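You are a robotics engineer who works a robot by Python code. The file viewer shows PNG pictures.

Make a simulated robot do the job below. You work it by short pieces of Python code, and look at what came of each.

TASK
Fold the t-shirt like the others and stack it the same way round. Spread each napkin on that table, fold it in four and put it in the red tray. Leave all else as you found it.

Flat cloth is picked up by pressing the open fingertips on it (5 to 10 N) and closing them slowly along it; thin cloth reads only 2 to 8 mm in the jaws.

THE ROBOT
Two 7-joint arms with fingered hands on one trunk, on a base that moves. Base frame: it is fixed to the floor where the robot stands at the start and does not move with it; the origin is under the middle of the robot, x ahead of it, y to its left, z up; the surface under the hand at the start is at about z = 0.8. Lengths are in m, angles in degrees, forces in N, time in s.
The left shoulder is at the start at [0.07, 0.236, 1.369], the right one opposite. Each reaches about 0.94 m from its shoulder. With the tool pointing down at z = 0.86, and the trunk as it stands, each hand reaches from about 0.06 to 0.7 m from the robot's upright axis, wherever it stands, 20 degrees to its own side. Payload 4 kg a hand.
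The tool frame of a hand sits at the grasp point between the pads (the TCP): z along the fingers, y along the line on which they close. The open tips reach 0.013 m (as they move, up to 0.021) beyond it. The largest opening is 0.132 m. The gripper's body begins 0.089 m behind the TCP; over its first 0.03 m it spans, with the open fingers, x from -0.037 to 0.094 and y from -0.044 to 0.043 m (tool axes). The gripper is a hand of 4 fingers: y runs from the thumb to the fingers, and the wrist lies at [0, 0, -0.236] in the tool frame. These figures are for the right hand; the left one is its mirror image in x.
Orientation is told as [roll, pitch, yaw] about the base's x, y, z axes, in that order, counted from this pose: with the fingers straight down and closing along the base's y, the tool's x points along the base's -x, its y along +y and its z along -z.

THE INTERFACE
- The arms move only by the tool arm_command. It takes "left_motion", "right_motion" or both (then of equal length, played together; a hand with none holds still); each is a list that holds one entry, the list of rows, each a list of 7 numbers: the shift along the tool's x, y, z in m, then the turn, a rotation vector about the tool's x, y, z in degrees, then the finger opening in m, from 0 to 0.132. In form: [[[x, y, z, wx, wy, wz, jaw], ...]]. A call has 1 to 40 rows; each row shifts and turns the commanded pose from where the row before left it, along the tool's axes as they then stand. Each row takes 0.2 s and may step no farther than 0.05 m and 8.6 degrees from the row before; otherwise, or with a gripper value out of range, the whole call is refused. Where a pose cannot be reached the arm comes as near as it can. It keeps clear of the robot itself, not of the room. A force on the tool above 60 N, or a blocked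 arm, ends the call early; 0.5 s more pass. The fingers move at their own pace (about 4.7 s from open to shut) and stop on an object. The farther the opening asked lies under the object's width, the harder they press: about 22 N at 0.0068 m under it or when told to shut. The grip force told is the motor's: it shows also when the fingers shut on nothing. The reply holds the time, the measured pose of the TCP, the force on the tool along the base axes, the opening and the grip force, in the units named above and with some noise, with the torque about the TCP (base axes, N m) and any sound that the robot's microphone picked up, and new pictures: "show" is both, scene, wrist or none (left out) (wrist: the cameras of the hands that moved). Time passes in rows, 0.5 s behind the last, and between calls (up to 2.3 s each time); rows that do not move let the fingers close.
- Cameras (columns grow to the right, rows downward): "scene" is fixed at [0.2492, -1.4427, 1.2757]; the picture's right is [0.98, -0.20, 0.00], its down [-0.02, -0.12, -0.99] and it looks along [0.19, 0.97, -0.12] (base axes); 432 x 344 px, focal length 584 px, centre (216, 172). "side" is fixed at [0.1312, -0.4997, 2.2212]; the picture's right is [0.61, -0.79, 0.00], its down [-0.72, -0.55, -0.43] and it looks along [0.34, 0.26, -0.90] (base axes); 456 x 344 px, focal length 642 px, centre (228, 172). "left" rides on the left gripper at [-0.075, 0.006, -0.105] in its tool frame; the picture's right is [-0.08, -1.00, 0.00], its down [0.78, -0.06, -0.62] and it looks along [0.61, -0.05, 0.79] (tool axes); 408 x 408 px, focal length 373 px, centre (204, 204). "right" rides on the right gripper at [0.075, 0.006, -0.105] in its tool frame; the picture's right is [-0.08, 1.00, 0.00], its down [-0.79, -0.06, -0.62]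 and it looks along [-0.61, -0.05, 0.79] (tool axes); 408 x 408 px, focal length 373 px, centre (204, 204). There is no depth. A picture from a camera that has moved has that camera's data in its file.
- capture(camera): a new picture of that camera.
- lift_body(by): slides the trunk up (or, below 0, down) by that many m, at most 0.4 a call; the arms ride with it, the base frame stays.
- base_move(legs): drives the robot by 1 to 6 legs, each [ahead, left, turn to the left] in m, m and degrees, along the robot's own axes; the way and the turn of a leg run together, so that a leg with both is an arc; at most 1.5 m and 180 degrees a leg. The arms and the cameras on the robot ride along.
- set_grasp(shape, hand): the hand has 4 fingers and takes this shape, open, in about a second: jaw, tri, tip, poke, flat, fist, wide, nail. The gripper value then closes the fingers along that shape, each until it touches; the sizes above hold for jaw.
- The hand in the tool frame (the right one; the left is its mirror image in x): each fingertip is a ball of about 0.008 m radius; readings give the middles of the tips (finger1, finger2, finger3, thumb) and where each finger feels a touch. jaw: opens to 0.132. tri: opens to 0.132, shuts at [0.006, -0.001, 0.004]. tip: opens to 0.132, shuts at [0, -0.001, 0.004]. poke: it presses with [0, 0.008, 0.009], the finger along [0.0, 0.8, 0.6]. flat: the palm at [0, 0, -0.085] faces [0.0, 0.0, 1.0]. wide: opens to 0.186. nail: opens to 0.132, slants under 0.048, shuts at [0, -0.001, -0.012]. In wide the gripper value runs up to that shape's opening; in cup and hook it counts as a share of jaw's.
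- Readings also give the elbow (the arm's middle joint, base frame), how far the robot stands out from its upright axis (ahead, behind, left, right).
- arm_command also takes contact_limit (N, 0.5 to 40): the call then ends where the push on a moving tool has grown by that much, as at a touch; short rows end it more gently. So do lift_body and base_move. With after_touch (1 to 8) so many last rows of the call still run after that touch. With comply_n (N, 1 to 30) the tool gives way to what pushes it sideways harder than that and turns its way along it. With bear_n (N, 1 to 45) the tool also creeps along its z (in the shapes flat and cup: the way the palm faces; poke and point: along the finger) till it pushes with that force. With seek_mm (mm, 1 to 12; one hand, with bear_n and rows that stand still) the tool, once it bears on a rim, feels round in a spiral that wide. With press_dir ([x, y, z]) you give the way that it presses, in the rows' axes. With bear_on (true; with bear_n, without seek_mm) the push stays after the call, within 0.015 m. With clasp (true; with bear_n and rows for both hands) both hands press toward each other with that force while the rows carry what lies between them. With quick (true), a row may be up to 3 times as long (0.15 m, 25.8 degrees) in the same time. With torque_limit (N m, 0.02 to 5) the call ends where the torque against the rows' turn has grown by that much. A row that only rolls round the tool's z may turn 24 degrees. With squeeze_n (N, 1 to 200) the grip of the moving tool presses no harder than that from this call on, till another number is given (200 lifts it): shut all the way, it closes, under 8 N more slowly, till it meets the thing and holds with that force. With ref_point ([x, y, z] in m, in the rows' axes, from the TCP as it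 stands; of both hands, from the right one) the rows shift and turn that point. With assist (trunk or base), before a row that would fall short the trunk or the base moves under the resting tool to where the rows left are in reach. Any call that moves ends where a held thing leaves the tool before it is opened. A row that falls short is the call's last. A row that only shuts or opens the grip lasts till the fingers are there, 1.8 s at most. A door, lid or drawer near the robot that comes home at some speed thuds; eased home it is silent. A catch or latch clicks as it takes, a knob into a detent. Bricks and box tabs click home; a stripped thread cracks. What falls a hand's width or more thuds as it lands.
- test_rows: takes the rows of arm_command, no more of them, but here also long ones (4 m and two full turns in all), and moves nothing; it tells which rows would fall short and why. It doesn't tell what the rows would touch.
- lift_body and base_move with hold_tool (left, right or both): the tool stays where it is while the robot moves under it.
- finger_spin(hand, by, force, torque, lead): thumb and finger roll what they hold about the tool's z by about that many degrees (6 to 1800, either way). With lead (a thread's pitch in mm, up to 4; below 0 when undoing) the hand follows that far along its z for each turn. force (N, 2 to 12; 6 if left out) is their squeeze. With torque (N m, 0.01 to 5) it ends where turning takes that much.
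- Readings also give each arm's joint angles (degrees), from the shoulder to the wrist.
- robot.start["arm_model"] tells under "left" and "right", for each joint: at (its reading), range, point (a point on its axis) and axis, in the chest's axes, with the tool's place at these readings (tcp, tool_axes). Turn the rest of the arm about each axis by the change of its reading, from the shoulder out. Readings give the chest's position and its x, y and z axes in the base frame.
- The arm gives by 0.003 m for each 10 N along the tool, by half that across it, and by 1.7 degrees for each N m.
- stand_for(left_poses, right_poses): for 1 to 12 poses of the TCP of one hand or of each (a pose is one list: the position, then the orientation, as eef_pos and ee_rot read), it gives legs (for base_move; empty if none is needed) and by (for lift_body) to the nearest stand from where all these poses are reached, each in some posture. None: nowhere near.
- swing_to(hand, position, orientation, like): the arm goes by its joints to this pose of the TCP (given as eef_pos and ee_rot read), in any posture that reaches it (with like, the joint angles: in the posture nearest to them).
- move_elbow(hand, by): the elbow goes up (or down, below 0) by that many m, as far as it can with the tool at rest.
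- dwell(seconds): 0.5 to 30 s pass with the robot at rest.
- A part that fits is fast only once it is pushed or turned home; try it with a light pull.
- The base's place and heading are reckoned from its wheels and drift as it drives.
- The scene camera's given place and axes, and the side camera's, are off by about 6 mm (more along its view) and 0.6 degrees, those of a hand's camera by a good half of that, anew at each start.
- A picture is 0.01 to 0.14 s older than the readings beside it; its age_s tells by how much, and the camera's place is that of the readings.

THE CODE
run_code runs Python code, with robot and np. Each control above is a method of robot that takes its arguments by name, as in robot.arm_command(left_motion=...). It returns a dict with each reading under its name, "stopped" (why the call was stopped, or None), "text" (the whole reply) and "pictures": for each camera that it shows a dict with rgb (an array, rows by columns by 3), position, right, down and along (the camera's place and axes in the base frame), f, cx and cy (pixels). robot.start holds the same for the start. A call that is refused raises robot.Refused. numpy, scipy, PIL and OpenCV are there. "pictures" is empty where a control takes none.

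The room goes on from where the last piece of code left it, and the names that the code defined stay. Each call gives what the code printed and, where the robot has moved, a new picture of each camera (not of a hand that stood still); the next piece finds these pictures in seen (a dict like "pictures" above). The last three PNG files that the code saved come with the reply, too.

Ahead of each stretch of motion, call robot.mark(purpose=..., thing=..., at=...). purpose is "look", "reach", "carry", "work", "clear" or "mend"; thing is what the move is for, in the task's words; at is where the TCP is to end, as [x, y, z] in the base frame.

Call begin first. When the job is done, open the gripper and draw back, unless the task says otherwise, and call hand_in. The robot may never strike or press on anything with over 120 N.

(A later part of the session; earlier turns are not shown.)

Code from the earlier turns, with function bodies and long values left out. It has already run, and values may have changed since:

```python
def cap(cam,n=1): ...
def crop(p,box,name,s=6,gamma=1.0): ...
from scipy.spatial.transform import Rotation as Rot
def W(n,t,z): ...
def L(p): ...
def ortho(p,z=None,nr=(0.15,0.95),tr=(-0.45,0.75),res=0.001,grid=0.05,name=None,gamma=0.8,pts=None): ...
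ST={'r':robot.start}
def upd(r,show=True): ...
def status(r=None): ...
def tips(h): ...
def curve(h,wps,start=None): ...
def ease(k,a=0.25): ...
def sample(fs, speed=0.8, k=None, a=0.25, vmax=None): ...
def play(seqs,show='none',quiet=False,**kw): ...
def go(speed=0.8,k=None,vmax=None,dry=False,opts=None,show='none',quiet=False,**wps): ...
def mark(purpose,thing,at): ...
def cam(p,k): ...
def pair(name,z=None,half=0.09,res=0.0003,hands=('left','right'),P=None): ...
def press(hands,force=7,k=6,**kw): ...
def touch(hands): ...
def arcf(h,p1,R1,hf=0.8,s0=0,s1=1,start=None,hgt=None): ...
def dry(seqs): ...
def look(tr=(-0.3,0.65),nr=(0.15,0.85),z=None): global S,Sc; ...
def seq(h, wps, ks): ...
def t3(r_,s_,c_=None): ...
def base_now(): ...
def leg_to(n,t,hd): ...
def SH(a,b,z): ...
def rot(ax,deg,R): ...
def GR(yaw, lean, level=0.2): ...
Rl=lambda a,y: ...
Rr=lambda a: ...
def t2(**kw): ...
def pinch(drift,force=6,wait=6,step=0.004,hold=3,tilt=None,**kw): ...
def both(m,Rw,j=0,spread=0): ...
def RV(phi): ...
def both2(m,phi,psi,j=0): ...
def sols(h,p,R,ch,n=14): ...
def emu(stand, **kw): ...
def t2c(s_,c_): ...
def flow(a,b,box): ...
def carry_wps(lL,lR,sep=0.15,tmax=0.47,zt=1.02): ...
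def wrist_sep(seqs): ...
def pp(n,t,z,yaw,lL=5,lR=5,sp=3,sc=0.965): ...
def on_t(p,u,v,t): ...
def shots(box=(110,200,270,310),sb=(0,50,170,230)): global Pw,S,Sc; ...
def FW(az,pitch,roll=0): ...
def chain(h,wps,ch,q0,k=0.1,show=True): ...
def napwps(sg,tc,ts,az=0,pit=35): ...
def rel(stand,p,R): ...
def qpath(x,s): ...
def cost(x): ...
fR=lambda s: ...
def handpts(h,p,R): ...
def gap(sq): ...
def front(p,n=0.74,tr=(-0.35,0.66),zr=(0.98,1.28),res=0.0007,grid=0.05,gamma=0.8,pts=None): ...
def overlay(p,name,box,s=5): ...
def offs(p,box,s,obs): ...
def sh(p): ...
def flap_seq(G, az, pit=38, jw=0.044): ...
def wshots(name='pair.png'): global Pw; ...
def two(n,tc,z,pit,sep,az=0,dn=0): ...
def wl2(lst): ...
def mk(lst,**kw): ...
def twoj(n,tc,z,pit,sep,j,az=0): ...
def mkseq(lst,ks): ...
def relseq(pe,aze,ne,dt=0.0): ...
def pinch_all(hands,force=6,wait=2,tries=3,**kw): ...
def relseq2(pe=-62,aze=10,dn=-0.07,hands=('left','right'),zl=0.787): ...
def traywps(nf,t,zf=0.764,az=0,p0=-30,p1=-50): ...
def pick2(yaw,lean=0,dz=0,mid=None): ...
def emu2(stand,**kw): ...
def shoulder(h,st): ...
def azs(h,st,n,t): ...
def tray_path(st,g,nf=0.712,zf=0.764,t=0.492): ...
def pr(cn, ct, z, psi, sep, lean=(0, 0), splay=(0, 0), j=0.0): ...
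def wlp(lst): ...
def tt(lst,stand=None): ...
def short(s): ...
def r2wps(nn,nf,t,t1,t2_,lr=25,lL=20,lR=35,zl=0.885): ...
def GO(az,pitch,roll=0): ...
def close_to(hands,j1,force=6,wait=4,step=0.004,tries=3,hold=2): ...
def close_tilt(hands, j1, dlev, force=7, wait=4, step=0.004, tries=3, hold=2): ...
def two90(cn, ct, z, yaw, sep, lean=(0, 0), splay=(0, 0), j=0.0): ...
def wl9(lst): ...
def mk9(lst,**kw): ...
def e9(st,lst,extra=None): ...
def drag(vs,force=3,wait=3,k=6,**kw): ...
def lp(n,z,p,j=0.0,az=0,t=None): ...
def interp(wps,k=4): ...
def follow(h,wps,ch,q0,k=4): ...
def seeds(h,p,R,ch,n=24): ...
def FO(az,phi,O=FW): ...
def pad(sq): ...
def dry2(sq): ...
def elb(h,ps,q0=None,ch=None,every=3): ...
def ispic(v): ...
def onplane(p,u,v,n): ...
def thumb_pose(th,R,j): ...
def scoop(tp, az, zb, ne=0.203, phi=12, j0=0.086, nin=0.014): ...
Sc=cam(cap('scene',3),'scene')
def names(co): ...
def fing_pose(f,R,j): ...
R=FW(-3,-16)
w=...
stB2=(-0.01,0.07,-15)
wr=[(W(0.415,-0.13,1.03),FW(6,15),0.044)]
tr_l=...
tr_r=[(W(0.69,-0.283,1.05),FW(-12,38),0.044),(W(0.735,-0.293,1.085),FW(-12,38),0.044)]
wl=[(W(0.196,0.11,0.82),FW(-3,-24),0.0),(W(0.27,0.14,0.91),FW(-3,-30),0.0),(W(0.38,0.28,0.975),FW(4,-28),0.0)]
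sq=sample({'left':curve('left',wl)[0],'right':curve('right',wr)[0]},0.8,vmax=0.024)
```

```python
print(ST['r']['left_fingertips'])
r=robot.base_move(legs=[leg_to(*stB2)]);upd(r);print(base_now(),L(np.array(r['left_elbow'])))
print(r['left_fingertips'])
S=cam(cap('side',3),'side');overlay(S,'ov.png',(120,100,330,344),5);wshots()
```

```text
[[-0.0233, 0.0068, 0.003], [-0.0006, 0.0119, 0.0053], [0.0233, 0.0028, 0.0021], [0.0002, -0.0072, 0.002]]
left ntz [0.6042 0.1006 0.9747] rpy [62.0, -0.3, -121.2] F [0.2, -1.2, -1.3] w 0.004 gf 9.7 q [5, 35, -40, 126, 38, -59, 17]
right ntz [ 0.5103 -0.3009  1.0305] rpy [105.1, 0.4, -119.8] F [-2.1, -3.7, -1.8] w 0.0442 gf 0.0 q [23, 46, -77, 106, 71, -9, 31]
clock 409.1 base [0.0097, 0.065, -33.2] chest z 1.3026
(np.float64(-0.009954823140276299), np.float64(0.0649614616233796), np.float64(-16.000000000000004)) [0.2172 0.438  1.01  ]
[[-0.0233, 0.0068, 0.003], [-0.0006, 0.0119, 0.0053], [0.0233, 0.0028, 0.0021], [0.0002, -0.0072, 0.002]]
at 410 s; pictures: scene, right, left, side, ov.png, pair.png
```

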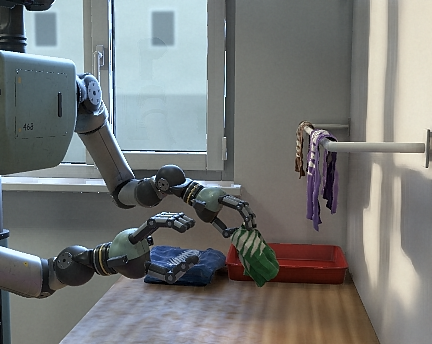

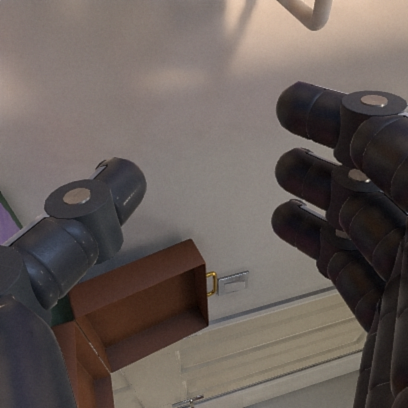

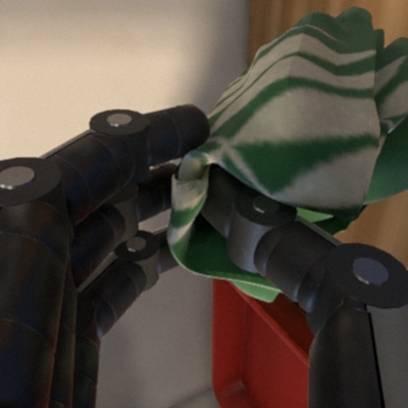

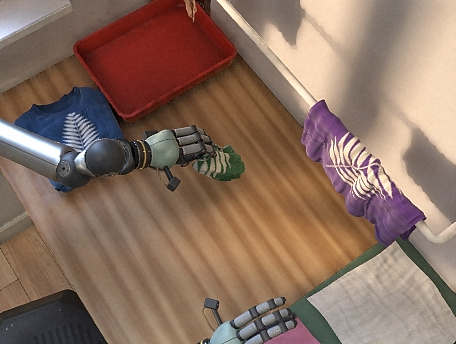

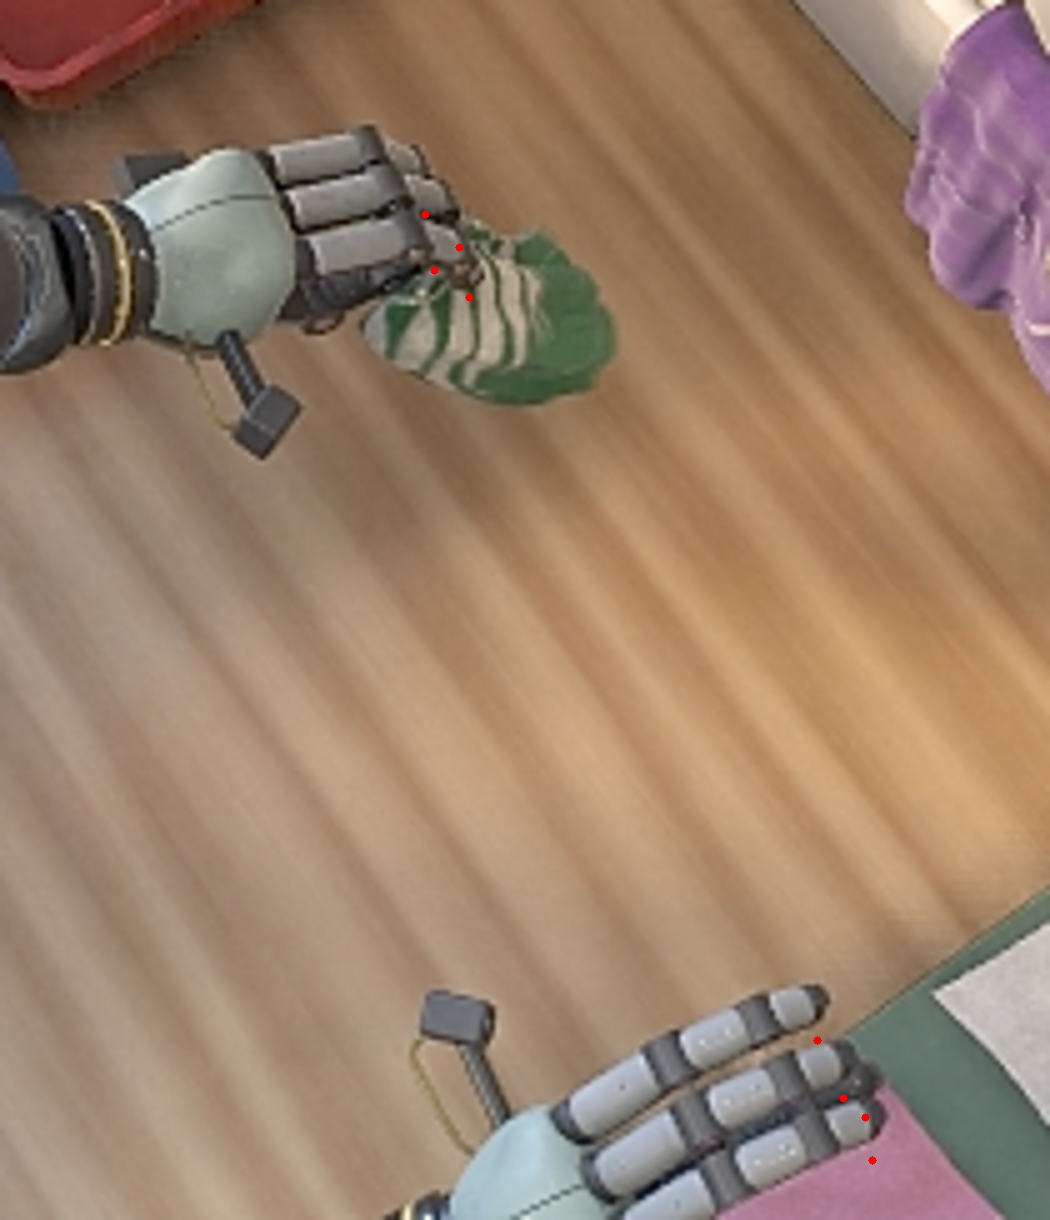

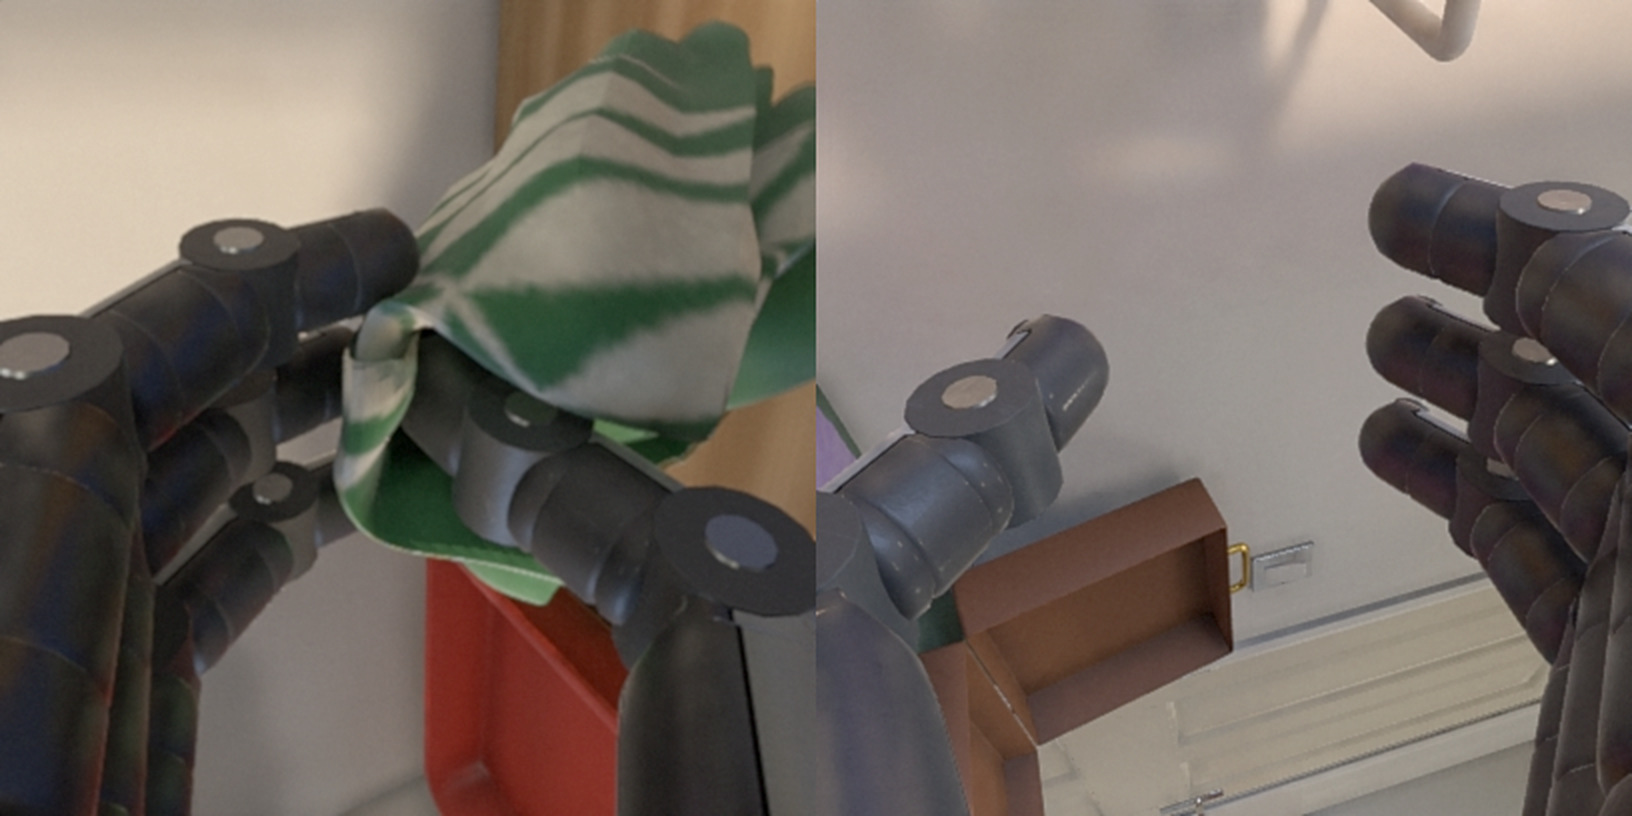

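```python
def RL(az,pitch,roll): return FW(az,pitch)@Rot.from_euler('z',roll,degrees=True).as_matrix()
for sg in(1,-1):
    w=[(W(0.645,0.18,0.975),RL(-7,-42,sg*55),0.0),(W(0.70,0.29,0.965),RL(0,-46,sg*120),0.0),(W(0.77,0.44,0.94),RL(2,-42,sg*178),0.0),(W(0.80,0.488,0.915),RL(0,-42,sg*180),0.0)]
    w2=[(W(0.785,0.49,0.865),GO(0,-46),0),(W(0.722,0.49,0.793),GO(0,-50),0),(W(0.665,0.49,0.795),GO(0,-55),0.03),(W(0.64,0.45,0.88),GO(0,-45),0.04)]
    print(sg,short(t2(left=w+w2)))
    sq=sample({'left':curve('left',w)[0]},0.9,vmax=0.03);print(len(sq['left']));elb('left',sq['left'],every=5)
p_,R_,_=w[-1];P_,r_=handpts('left',p_,R_);print(L(P_).round(3))
```

```text
1 every row is in reach
29
0 [  6  35 -40 125  37 -59  17] 0.0 elb [0.22 0.44 1.01]
5 [  4  36 -22 125  -5 -68  23] 0.0 elb [0.22 0.45 1.02]
10 [  9  23   2 119 -56 -74   8] 0.0 elb [0.24 0.39 0.99]
15 [ 15  37  -1 110 -66 -65 -15] 0.0 elb [0.27 0.45 1.04]
20 [ 15  57 -12 103 -48 -49 -54] 0.0 elb [0.27 0.53 1.12]
25 [ 18  66 -22  86 -33 -30 -93] 0.0 elb [0.28 0.56 1.17]
28 [  23   64  -25   75  -31  -22 -102] 0.0 elb [0.29 0.55 1.16]
-1 every row is in reach
32
0 [  5  34 -40 125  38 -59  17] 0.0 elb [0.22 0.44 1.01]
5 [  3  27 -29 124  34 -66  32] 0.0 elb [0.2  0.41 0.99]
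10 [  3   6  -5 122  25 -76  46] 0.0 elb [0.18 0.3  0.96]
15 [  9  -2   5 117  35 -76  61] 0.0 elb [0.2  0.25 0.96]
20 [ 20 -10  23 109  39 -75  75] 0.0 elb [0.25 0.19 0.99]
25 [ 39 -15  54  98  29 -69  93] 0.0 elb [0.32 0.15 1.05]
30 [ 52  -3  72  77  20 -63  99] 0.0 elb [0.39 0.21 1.09]
31 [ 52  -3  73  76  20 -62  99] 0.0 elb [0.39 0.22 1.1 ]
[[0.8   0.488 0.915]
 [0.763 0.488 0.948]
 [0.718 0.488 0.989]
 [0.674 0.488 1.029]
 [0.625 0.488 1.073]
 [0.714 0.568 0.984]
 [0.703 0.543 0.994]
 [0.707 0.443 0.999]]
at 412 s; pictures: scene, side
```

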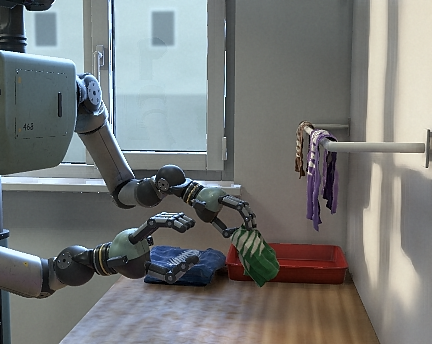

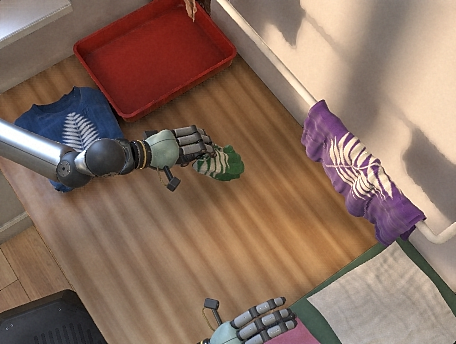

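```python
sg=-1
w=[(W(0.64,0.18,0.975),RL(-7,-42,sg*55),0.0),(W(0.685,0.29,0.965),RL(0,-46,sg*120),0.0),(W(0.755,0.44,0.945),RL(2,-42,sg*178),0.0),(W(0.79,0.488,0.915),RL(0,-42,sg*180),0.0)]
sq=sample({'left':curve('left',w)[0]},0.95,a=0.18,vmax=0.03)
if dry(sq):
    r=play(sq);print(L(np.array(r['left_elbow'])))
    shots(box=(200,170,360,310),sb=(60,0,260,150))
```

```text
30 every row is in reach
left 
left ntz [0.7901 0.4882 0.9143] rpy [-48.0, 0.1, 72.9] F [-0.4, -1.0, -0.9] w 0.0013 gf 9.8 q [46, -2, 68, 80, 9, -66, 114]
right ntz [ 0.5102 -0.3007  1.0304] rpy [105.1, 0.3, -119.8] F [-2.3, -3.5, -1.5] w 0.0442 gf 0.1 q [23, 46, -77, 107, 71, -9, 31]
clock 419.5 base [0.0096, 0.0651, -33.2] chest z 1.303
[0.3714 0.2208 1.0682]
at 421 s; pictures: scene, left, side, scene_c.png, side.png, pair.png
```

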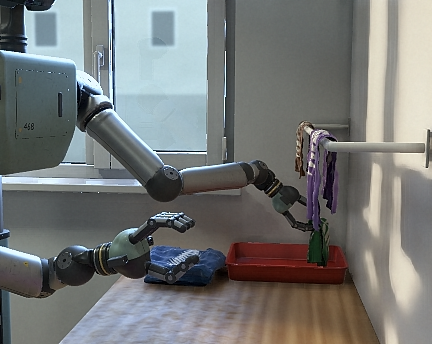

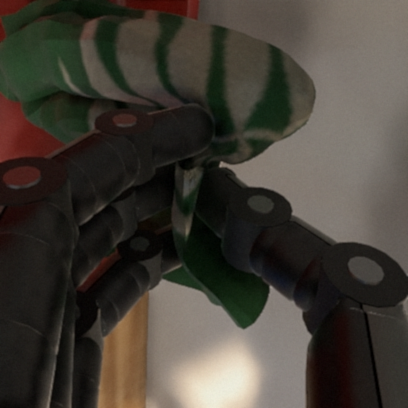

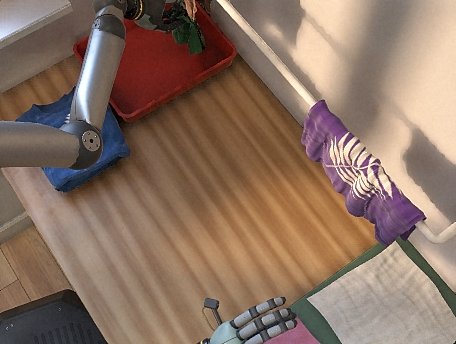

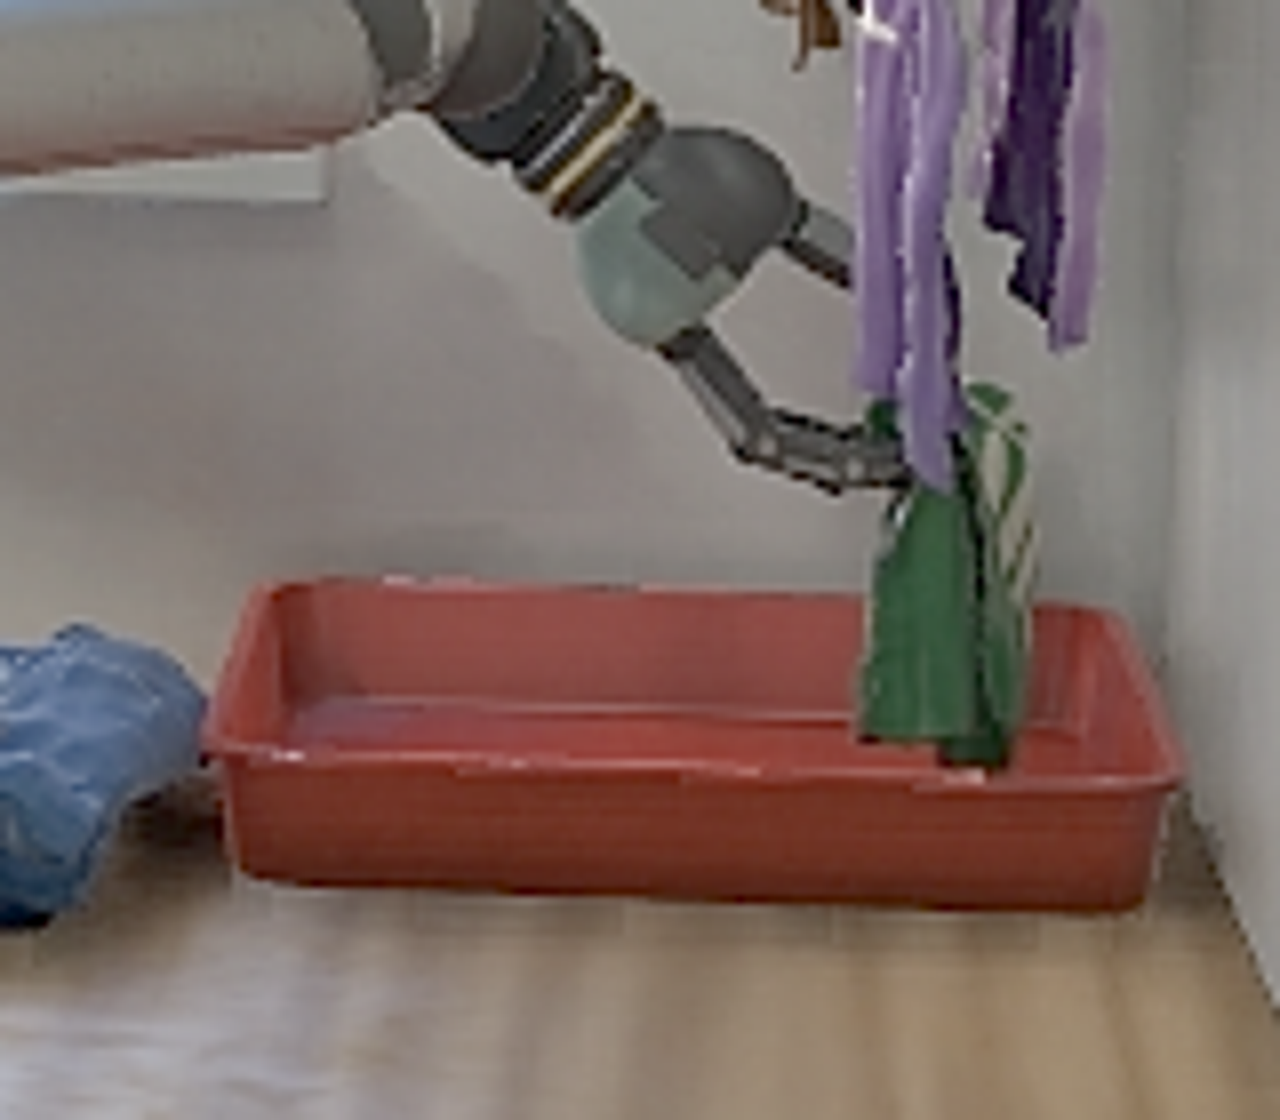

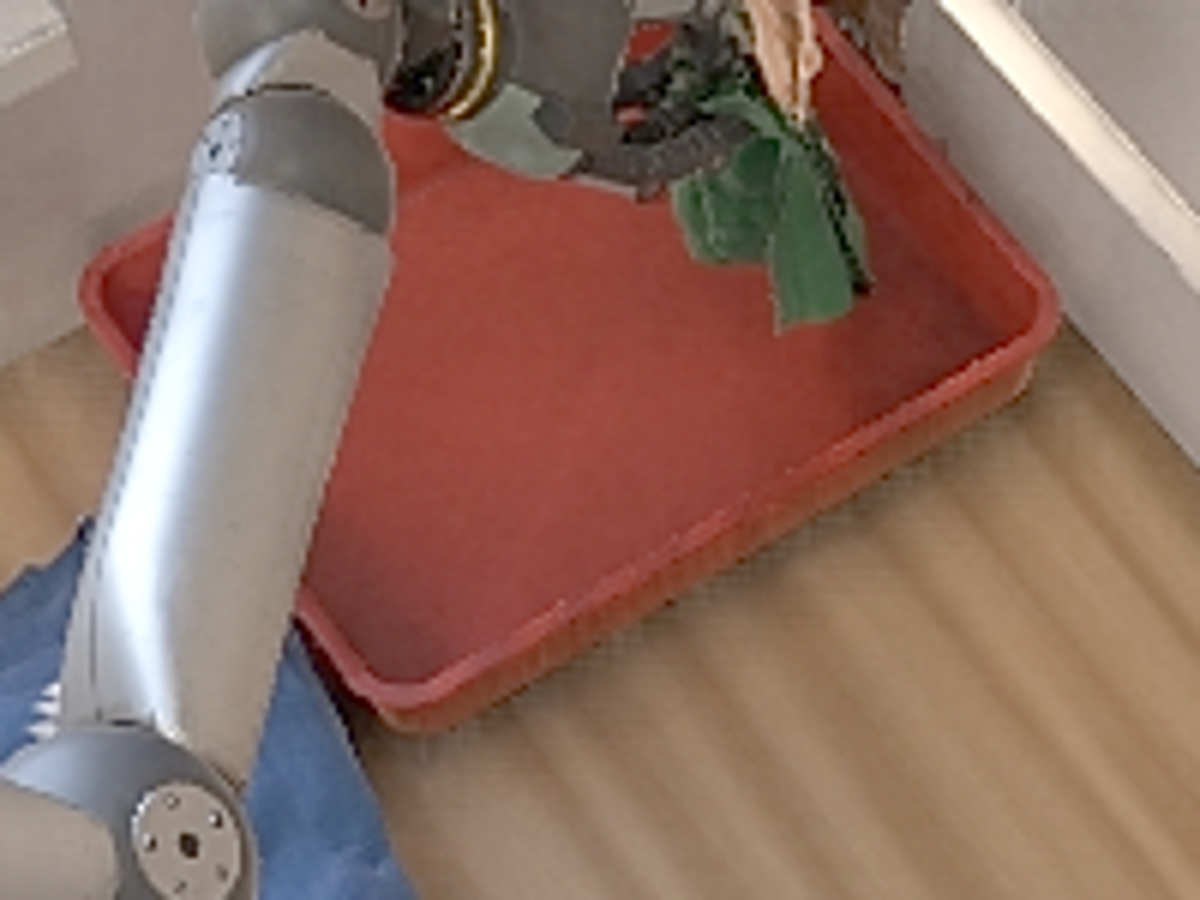

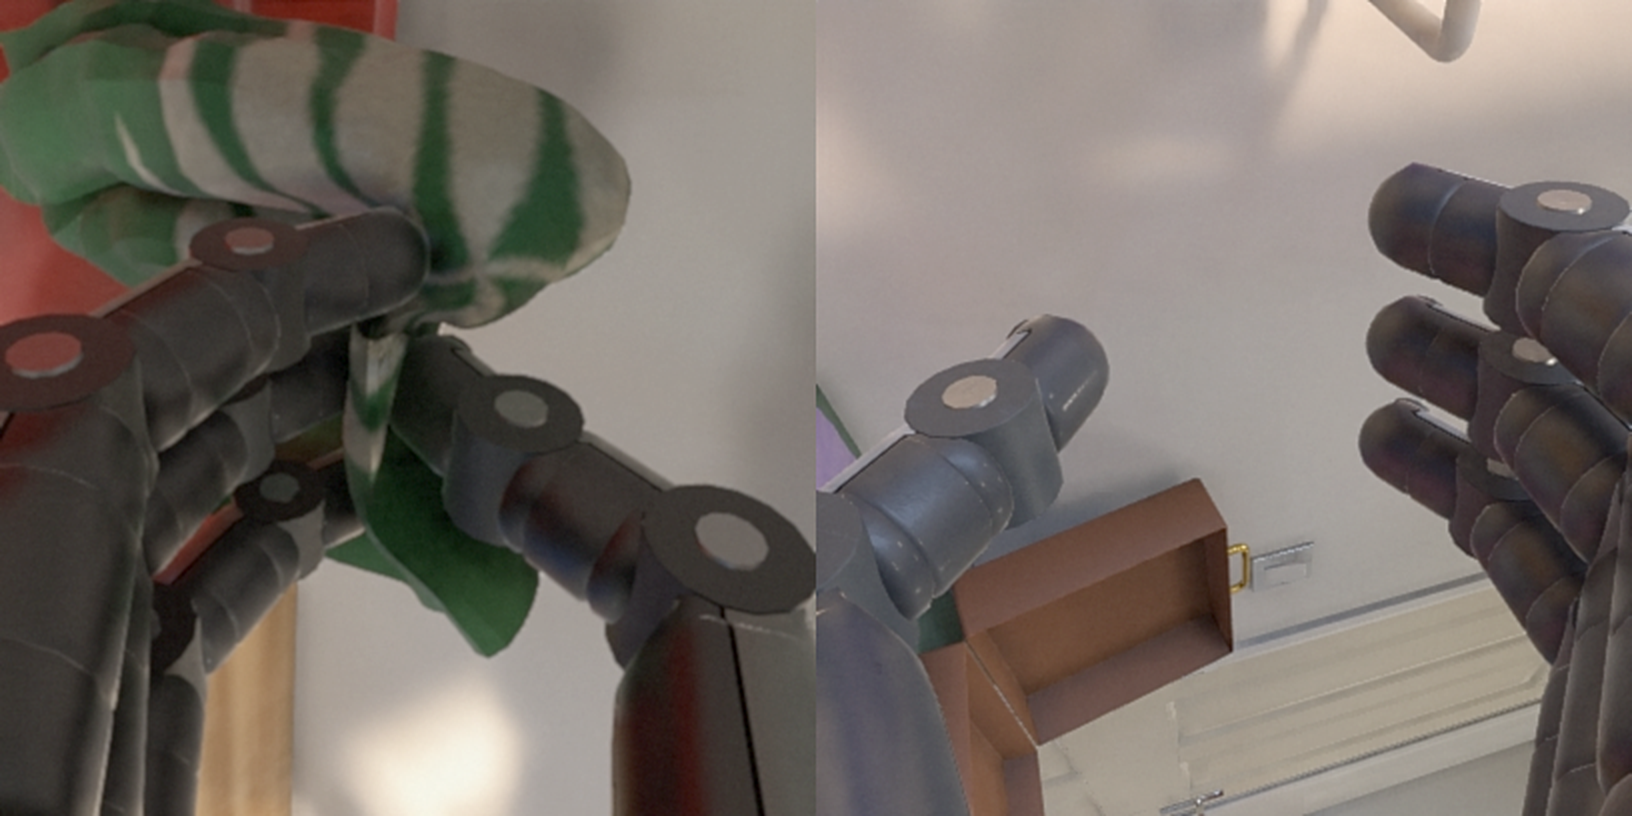

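```python
w=[(W(0.812,0.49,0.893),GO(0,-40),0),(W(0.795,0.49,0.872),GO(0,-40),0),(W(0.762,0.49,0.845),GO(0,-42),0),(W(0.718,0.49,0.797),GO(0,-46),0)]
sq=sample({'left':curve('left',w)[0]},0.8,vmax=0.013)
if dry(sq):
    r=play(sq);print(L(np.array(r['left_elbow'])))
    shots(box=(200,170,360,310),sb=(60,0,260,150))
```

```text
18 every row is in reach
left 
left ntz [0.7183 0.4903 0.7971] rpy [-44.2, -0.3, 72.9] F [0.0, -0.8, -0.7] w 0.0013 gf 9.8 q [40, -6, 81, 79, -1, -61, 111]
right ntz [ 0.5103 -0.3008  1.0303] rpy [105.1, 0.3, -119.8] F [-2.2, -3.5, -1.8] w 0.0442 gf 0.0 q [23, 46, -77, 107, 71, -9, 31]
clock 425.2 base [0.0096, 0.0651, -33.2] chest z 1.3021
[0.3376 0.2078 1.038 ]
at 425 s; pictures: scene, left, side, scene_c.png, side.png, pair.png
```

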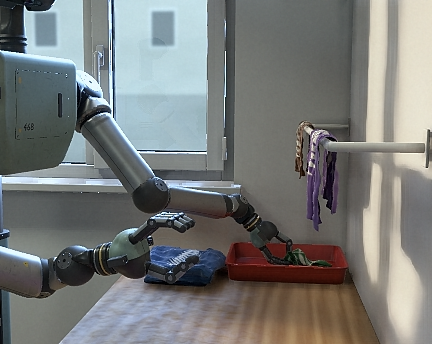

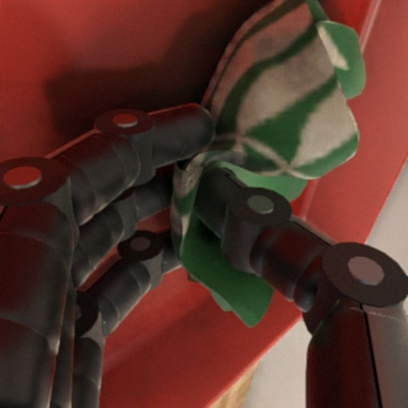

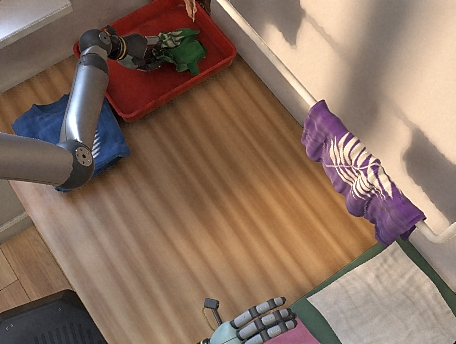

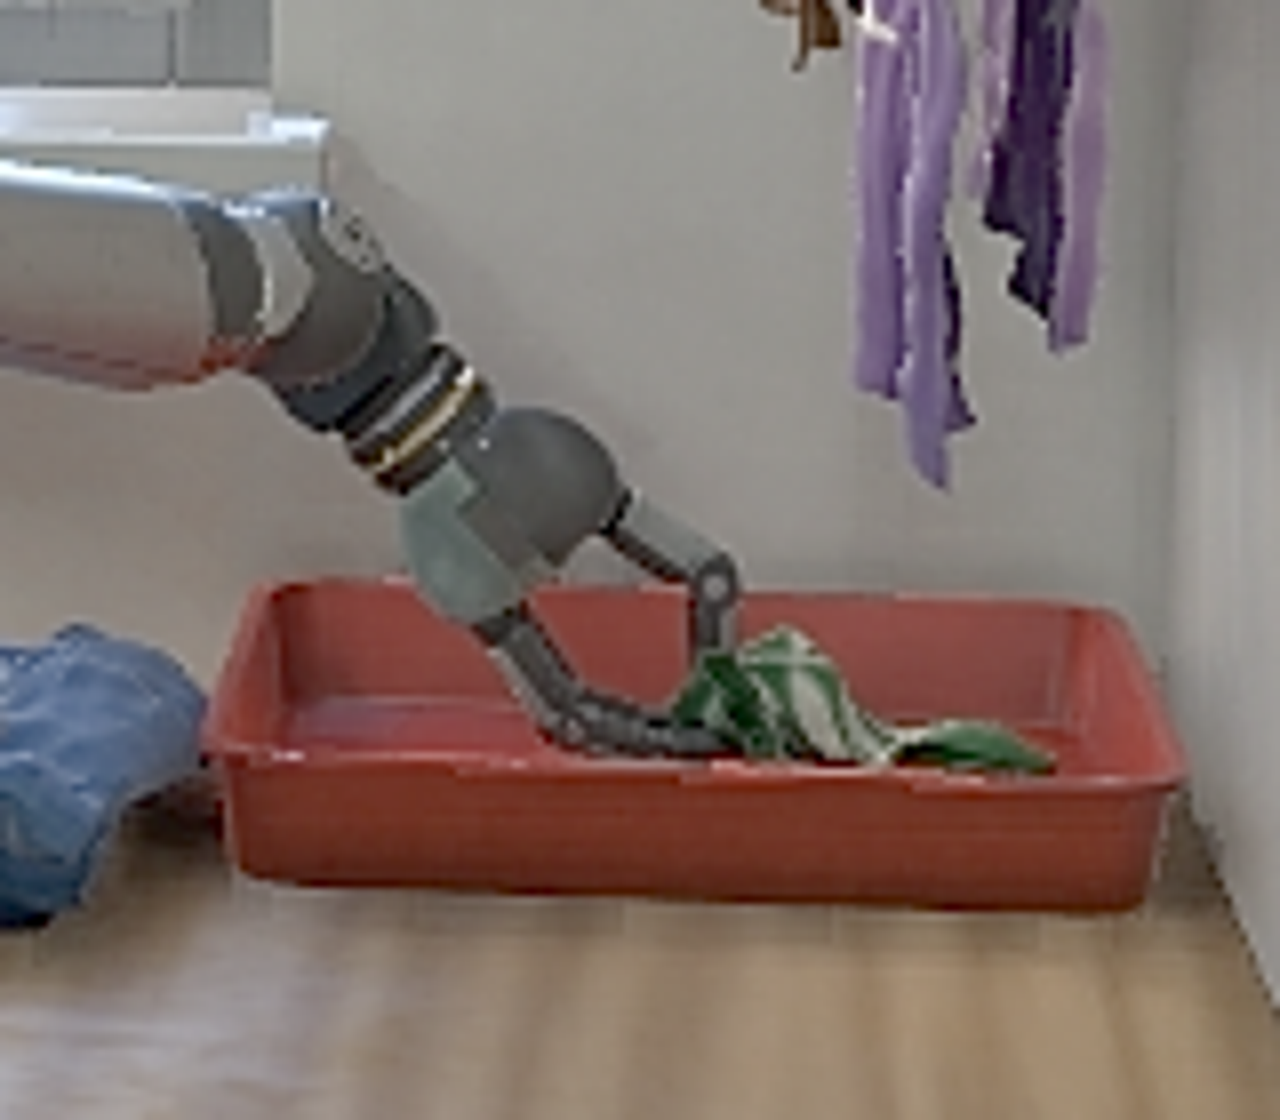

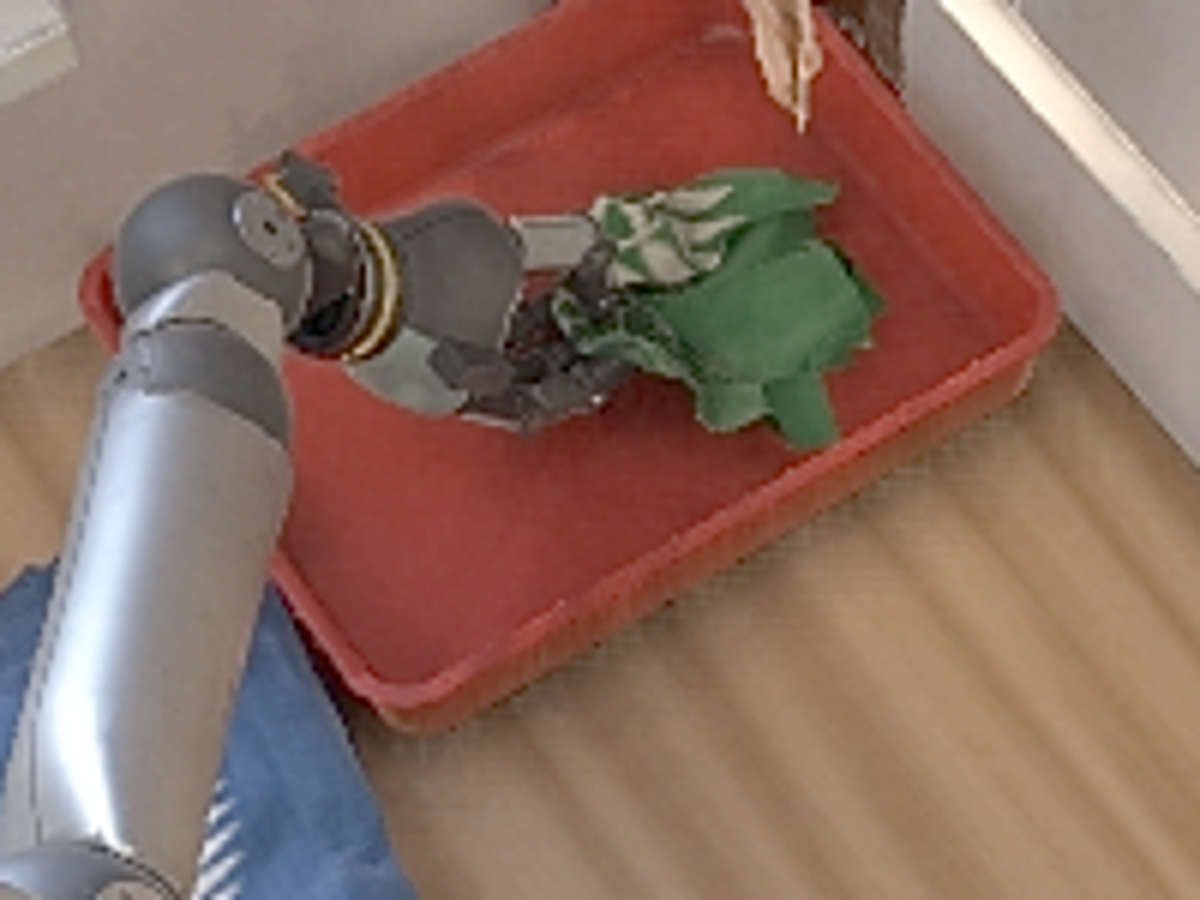

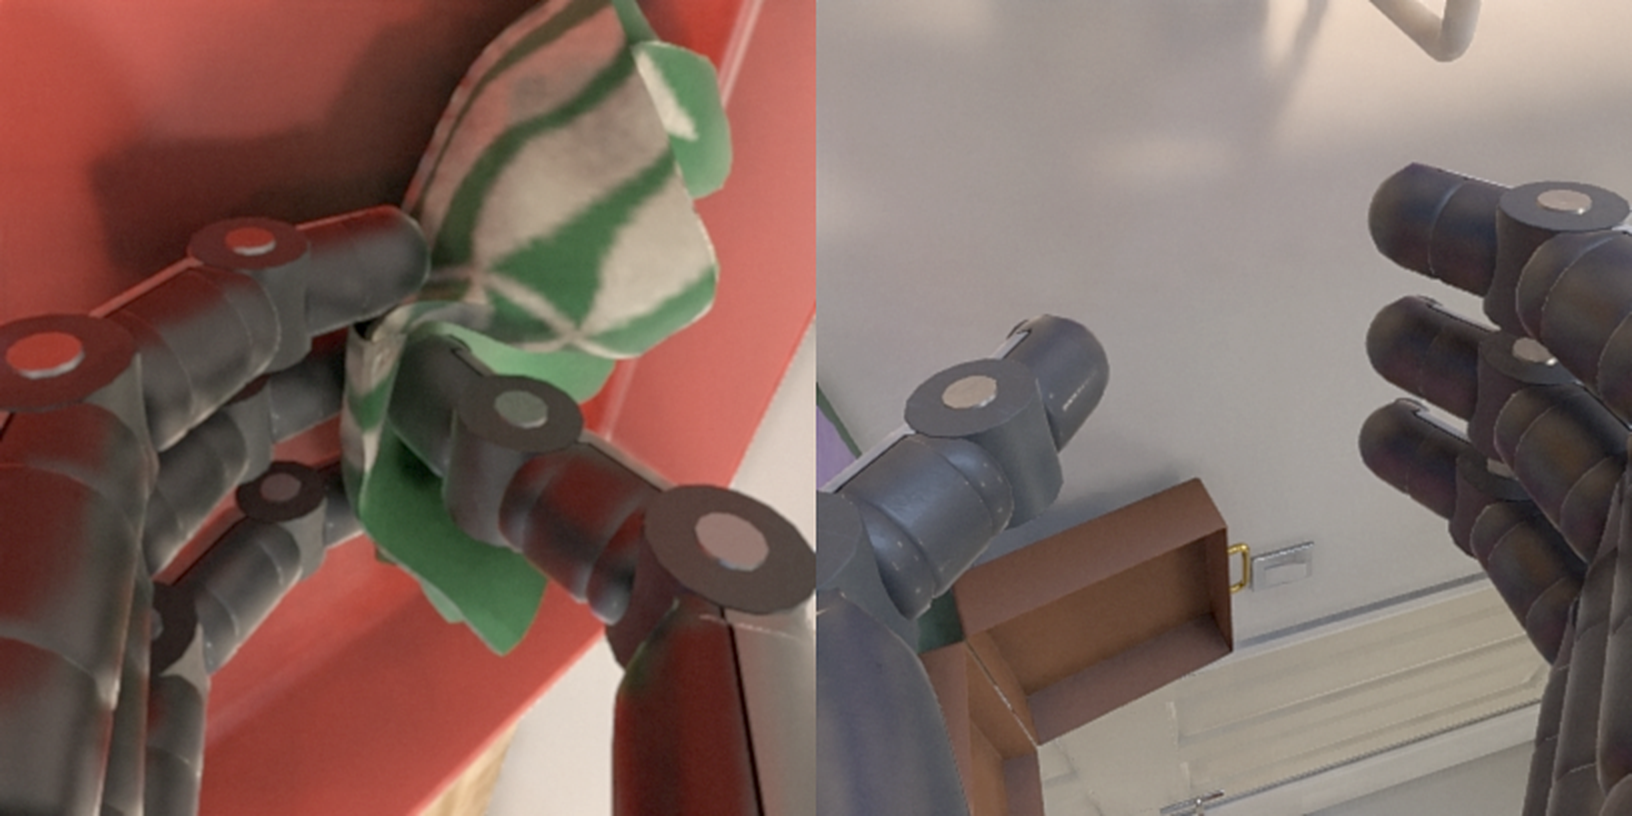

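```python
S=cam(cap('side',8),'side');crop(S,(140,15,220,90),'side.png',14,0.6)
ortho(sh(S),z=0.775,name='o_side.png',tr=(0.36,0.62),nr=(0.64,0.9),res=0.0003,grid=0.02,gamma=0.6)
Sc=cam(cap('scene',8),'scene');crop(Sc,(265,235,345,275),'scene_c.png',18,0.6)
```

```text
at 425 s; pictures: side.png, o_side.png, scene_c.png
```

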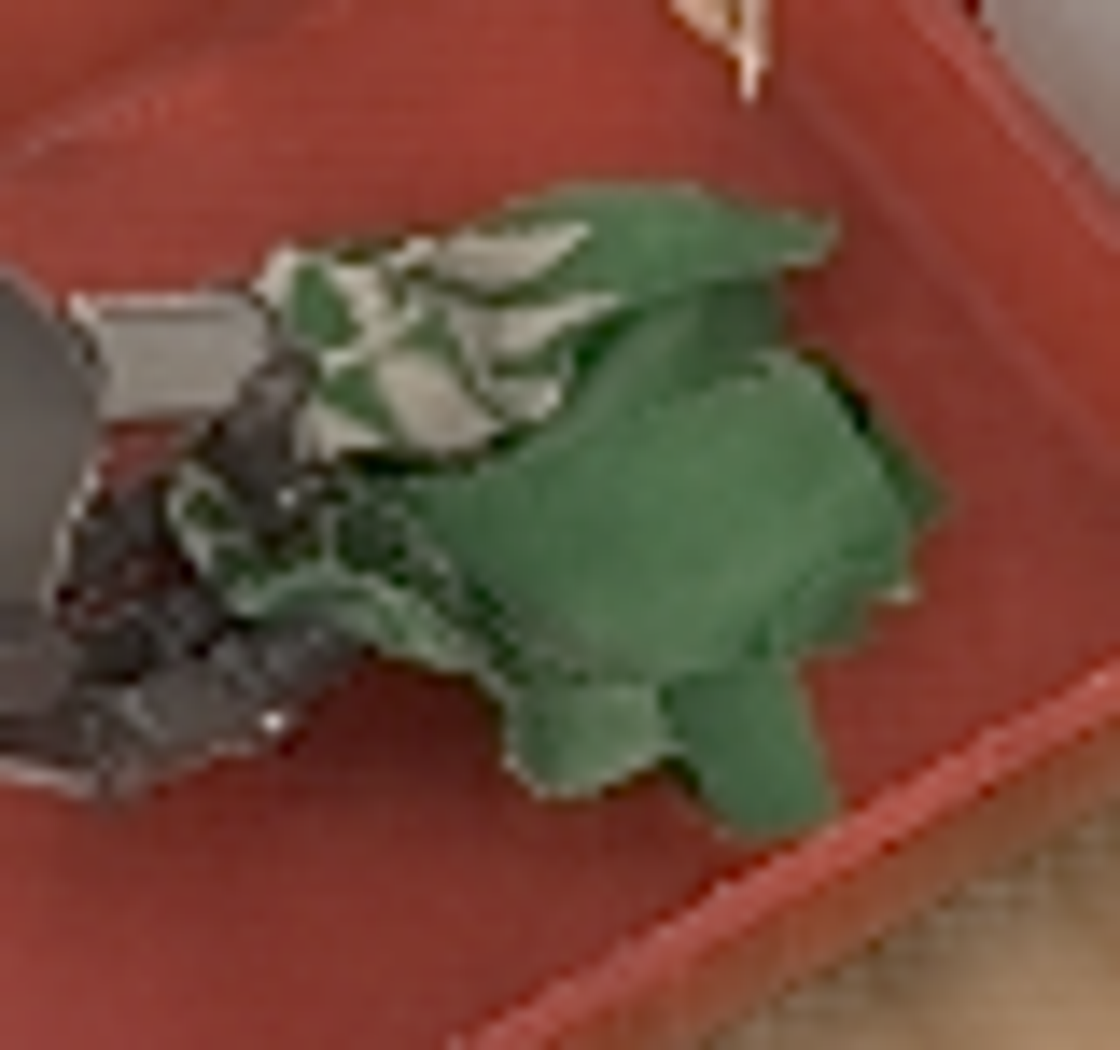

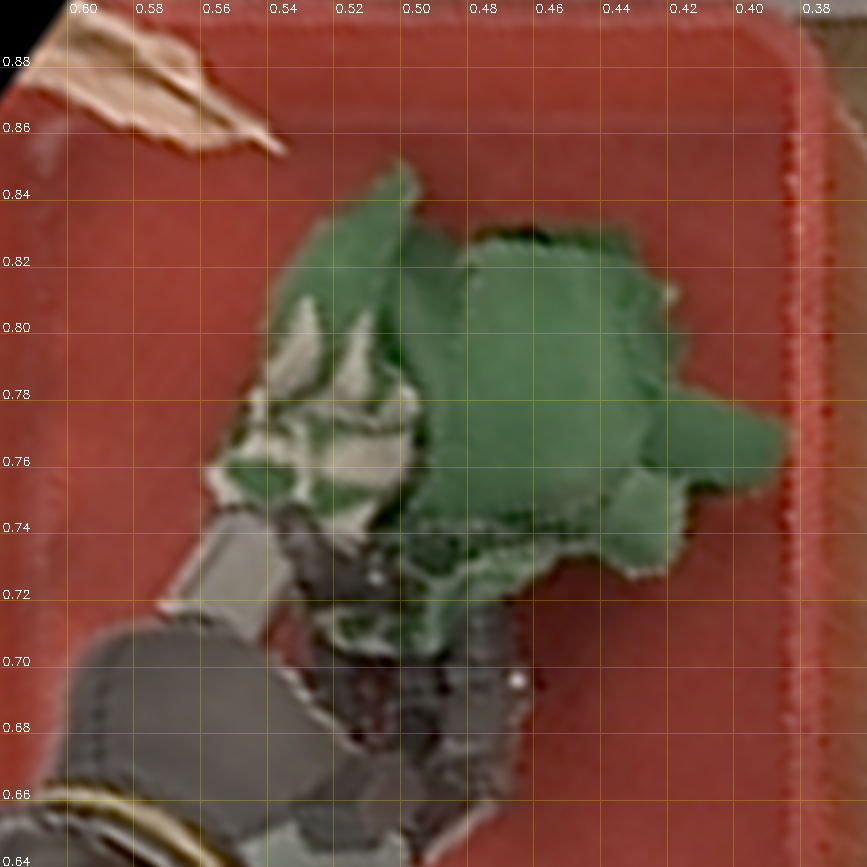

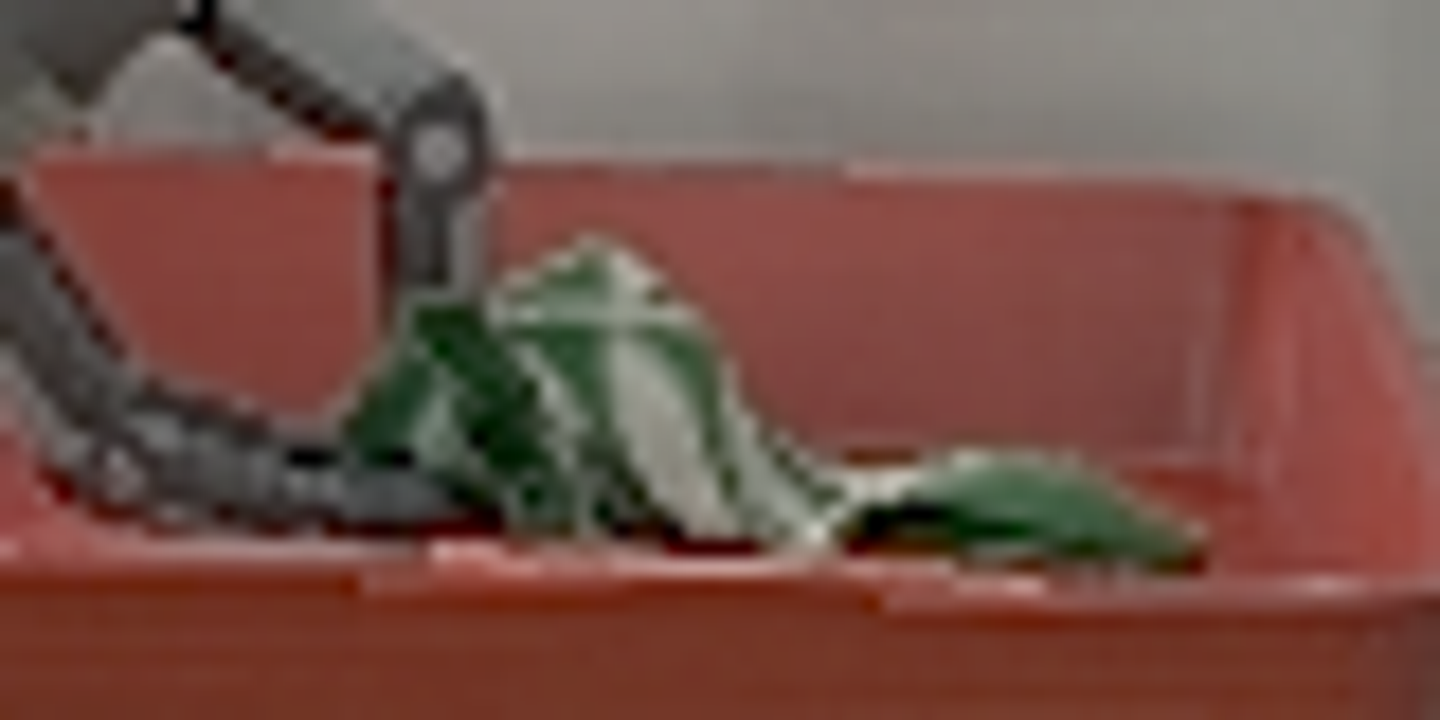

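```python
w=[(W(0.715,0.485,0.87),RL(0,-42,-180),0.0),(W(0.675,0.42,0.965),RL(0,-38,-150),0.0),(W(0.61,0.25,1.08),RL(-10,-30,-80),0.0),(W(0.57,0.04,1.17),RL(-28,-25,0),0.0)]
wr=[(W(0.42,-0.27,0.96),FW(10,5),0.05)]
sl=sample({'left':curve('left',w)[0]},0.95,a=0.18,vmax=0.035)['left']
sq=pad({'left':sl,'right':sample({'right':curve('right',wr)[0]},k=len(sl)-10,a=0.4)['right']})
elb('left',sq['left'],every=5);print(gap(sq));dry(sq)
```

```text
0 [ 40  -7  81  80   0 -62 111] 0.0 elb [0.34 0.21 1.04]
5 [ 39 -18  73 107  -5 -75 102] 0.0 elb [0.31 0.14 1.04]
10 [ 37 -23  74 126 -45 -80  99] 0.068 elb [0.29 0.12 1.04]
15 [ 86 -23 130 139 -84 -85  59] 0.149 elb [0.41 0.08 1.26]
20 [112 -23 147 144 -84 -81   0] 0.194 elb [0.39 0.08 1.4 ]
25 [129 -23 147 144 -80 -82 -48] 0.328 elb [0.35 0.09 1.49]
29 [131 -23 147 144 -84 -83 -56] 0.36 elb [0.34 0.09 1.5 ]
0.34
30 every row is in reach
left
at 425 s; pictures: scene, side
```

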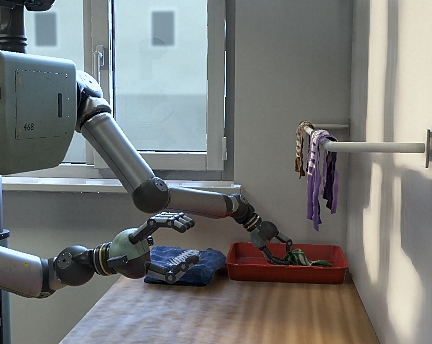

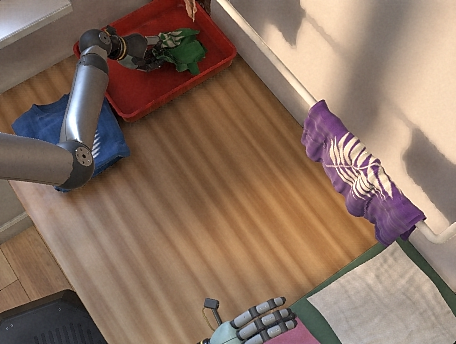

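```python
w=[(W(0.718,0.485,0.87),RL(0,-38,-180),0.0),(W(0.685,0.41,0.965),RL(0,-28,-140),0.0),(W(0.63,0.24,1.08),RL(-12,-18,-70),0.0),(W(0.575,0.02,1.17),RL(-30,-15,0),0.0)]
sl=sample({'left':curve('left',w)[0]},0.95,a=0.18,vmax=0.035)['left']
sq=pad({'left':sl,'right':sample({'right':curve('right',wr)[0]},k=len(sl)-10,a=0.4)['right']})
elb('left',sq['left'],every=5)
if dry(sq):
    mark('mend','green napkin',w[-1][0])
    r=play(sq);print(L(np.array(r['left_elbow'])))
    shots(box=(180,110,330,300),sb=(170,90,340,260))
```

```text
0 [ 41  -7  81  80  -1 -61 111] 0.0 elb [0.34 0.21 1.04]
5 [ 47 -18  88 102 -20 -69 102] 0.0 elb [0.34 0.14 1.07]
10 [ 38 -23  82 118 -56 -64 104] 0.04 elb [0.29 0.12 1.04]
15 [  7 -17  46 130 -52 -54 100] 0.0 elb [0.16 0.18 0.97]
20 [ -4  -4  20 139 -36 -55  73] 0.0 elb [0.12 0.26 0.95]
25 [  0   4  -3 141 -19 -63  34] 0.0 elb [0.16 0.29 0.96]
29 [  8  11 -16 140 -10 -69  22] 0.0 elb [0.21 0.31 0.97]
30 every row is in reach
left 
left ntz [0.5754 0.0206 1.1719] rpy [74.9, -0.1, -137.4] F [1.0, -1.1, -2.0] w 0.0 gf 10.3 q [5, -1, -7, 140, -20, -70, 17]
right ntz [ 0.4198 -0.2708  0.9602] rpy [94.8, 0.0, -97.3] F [-0.9, -3.9, -1.6] w 0.0495 gf 0.1 q [18, 63, -85, 112, 58, 6, 45]
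clock 433.4 base [0.0096, 0.0651, -33.2] chest z 1.3026
[0.1788 0.2502 0.96  ]
at 434 s; pictures: scene, right, left, side, scene_c.png, side.png, pair.png
```

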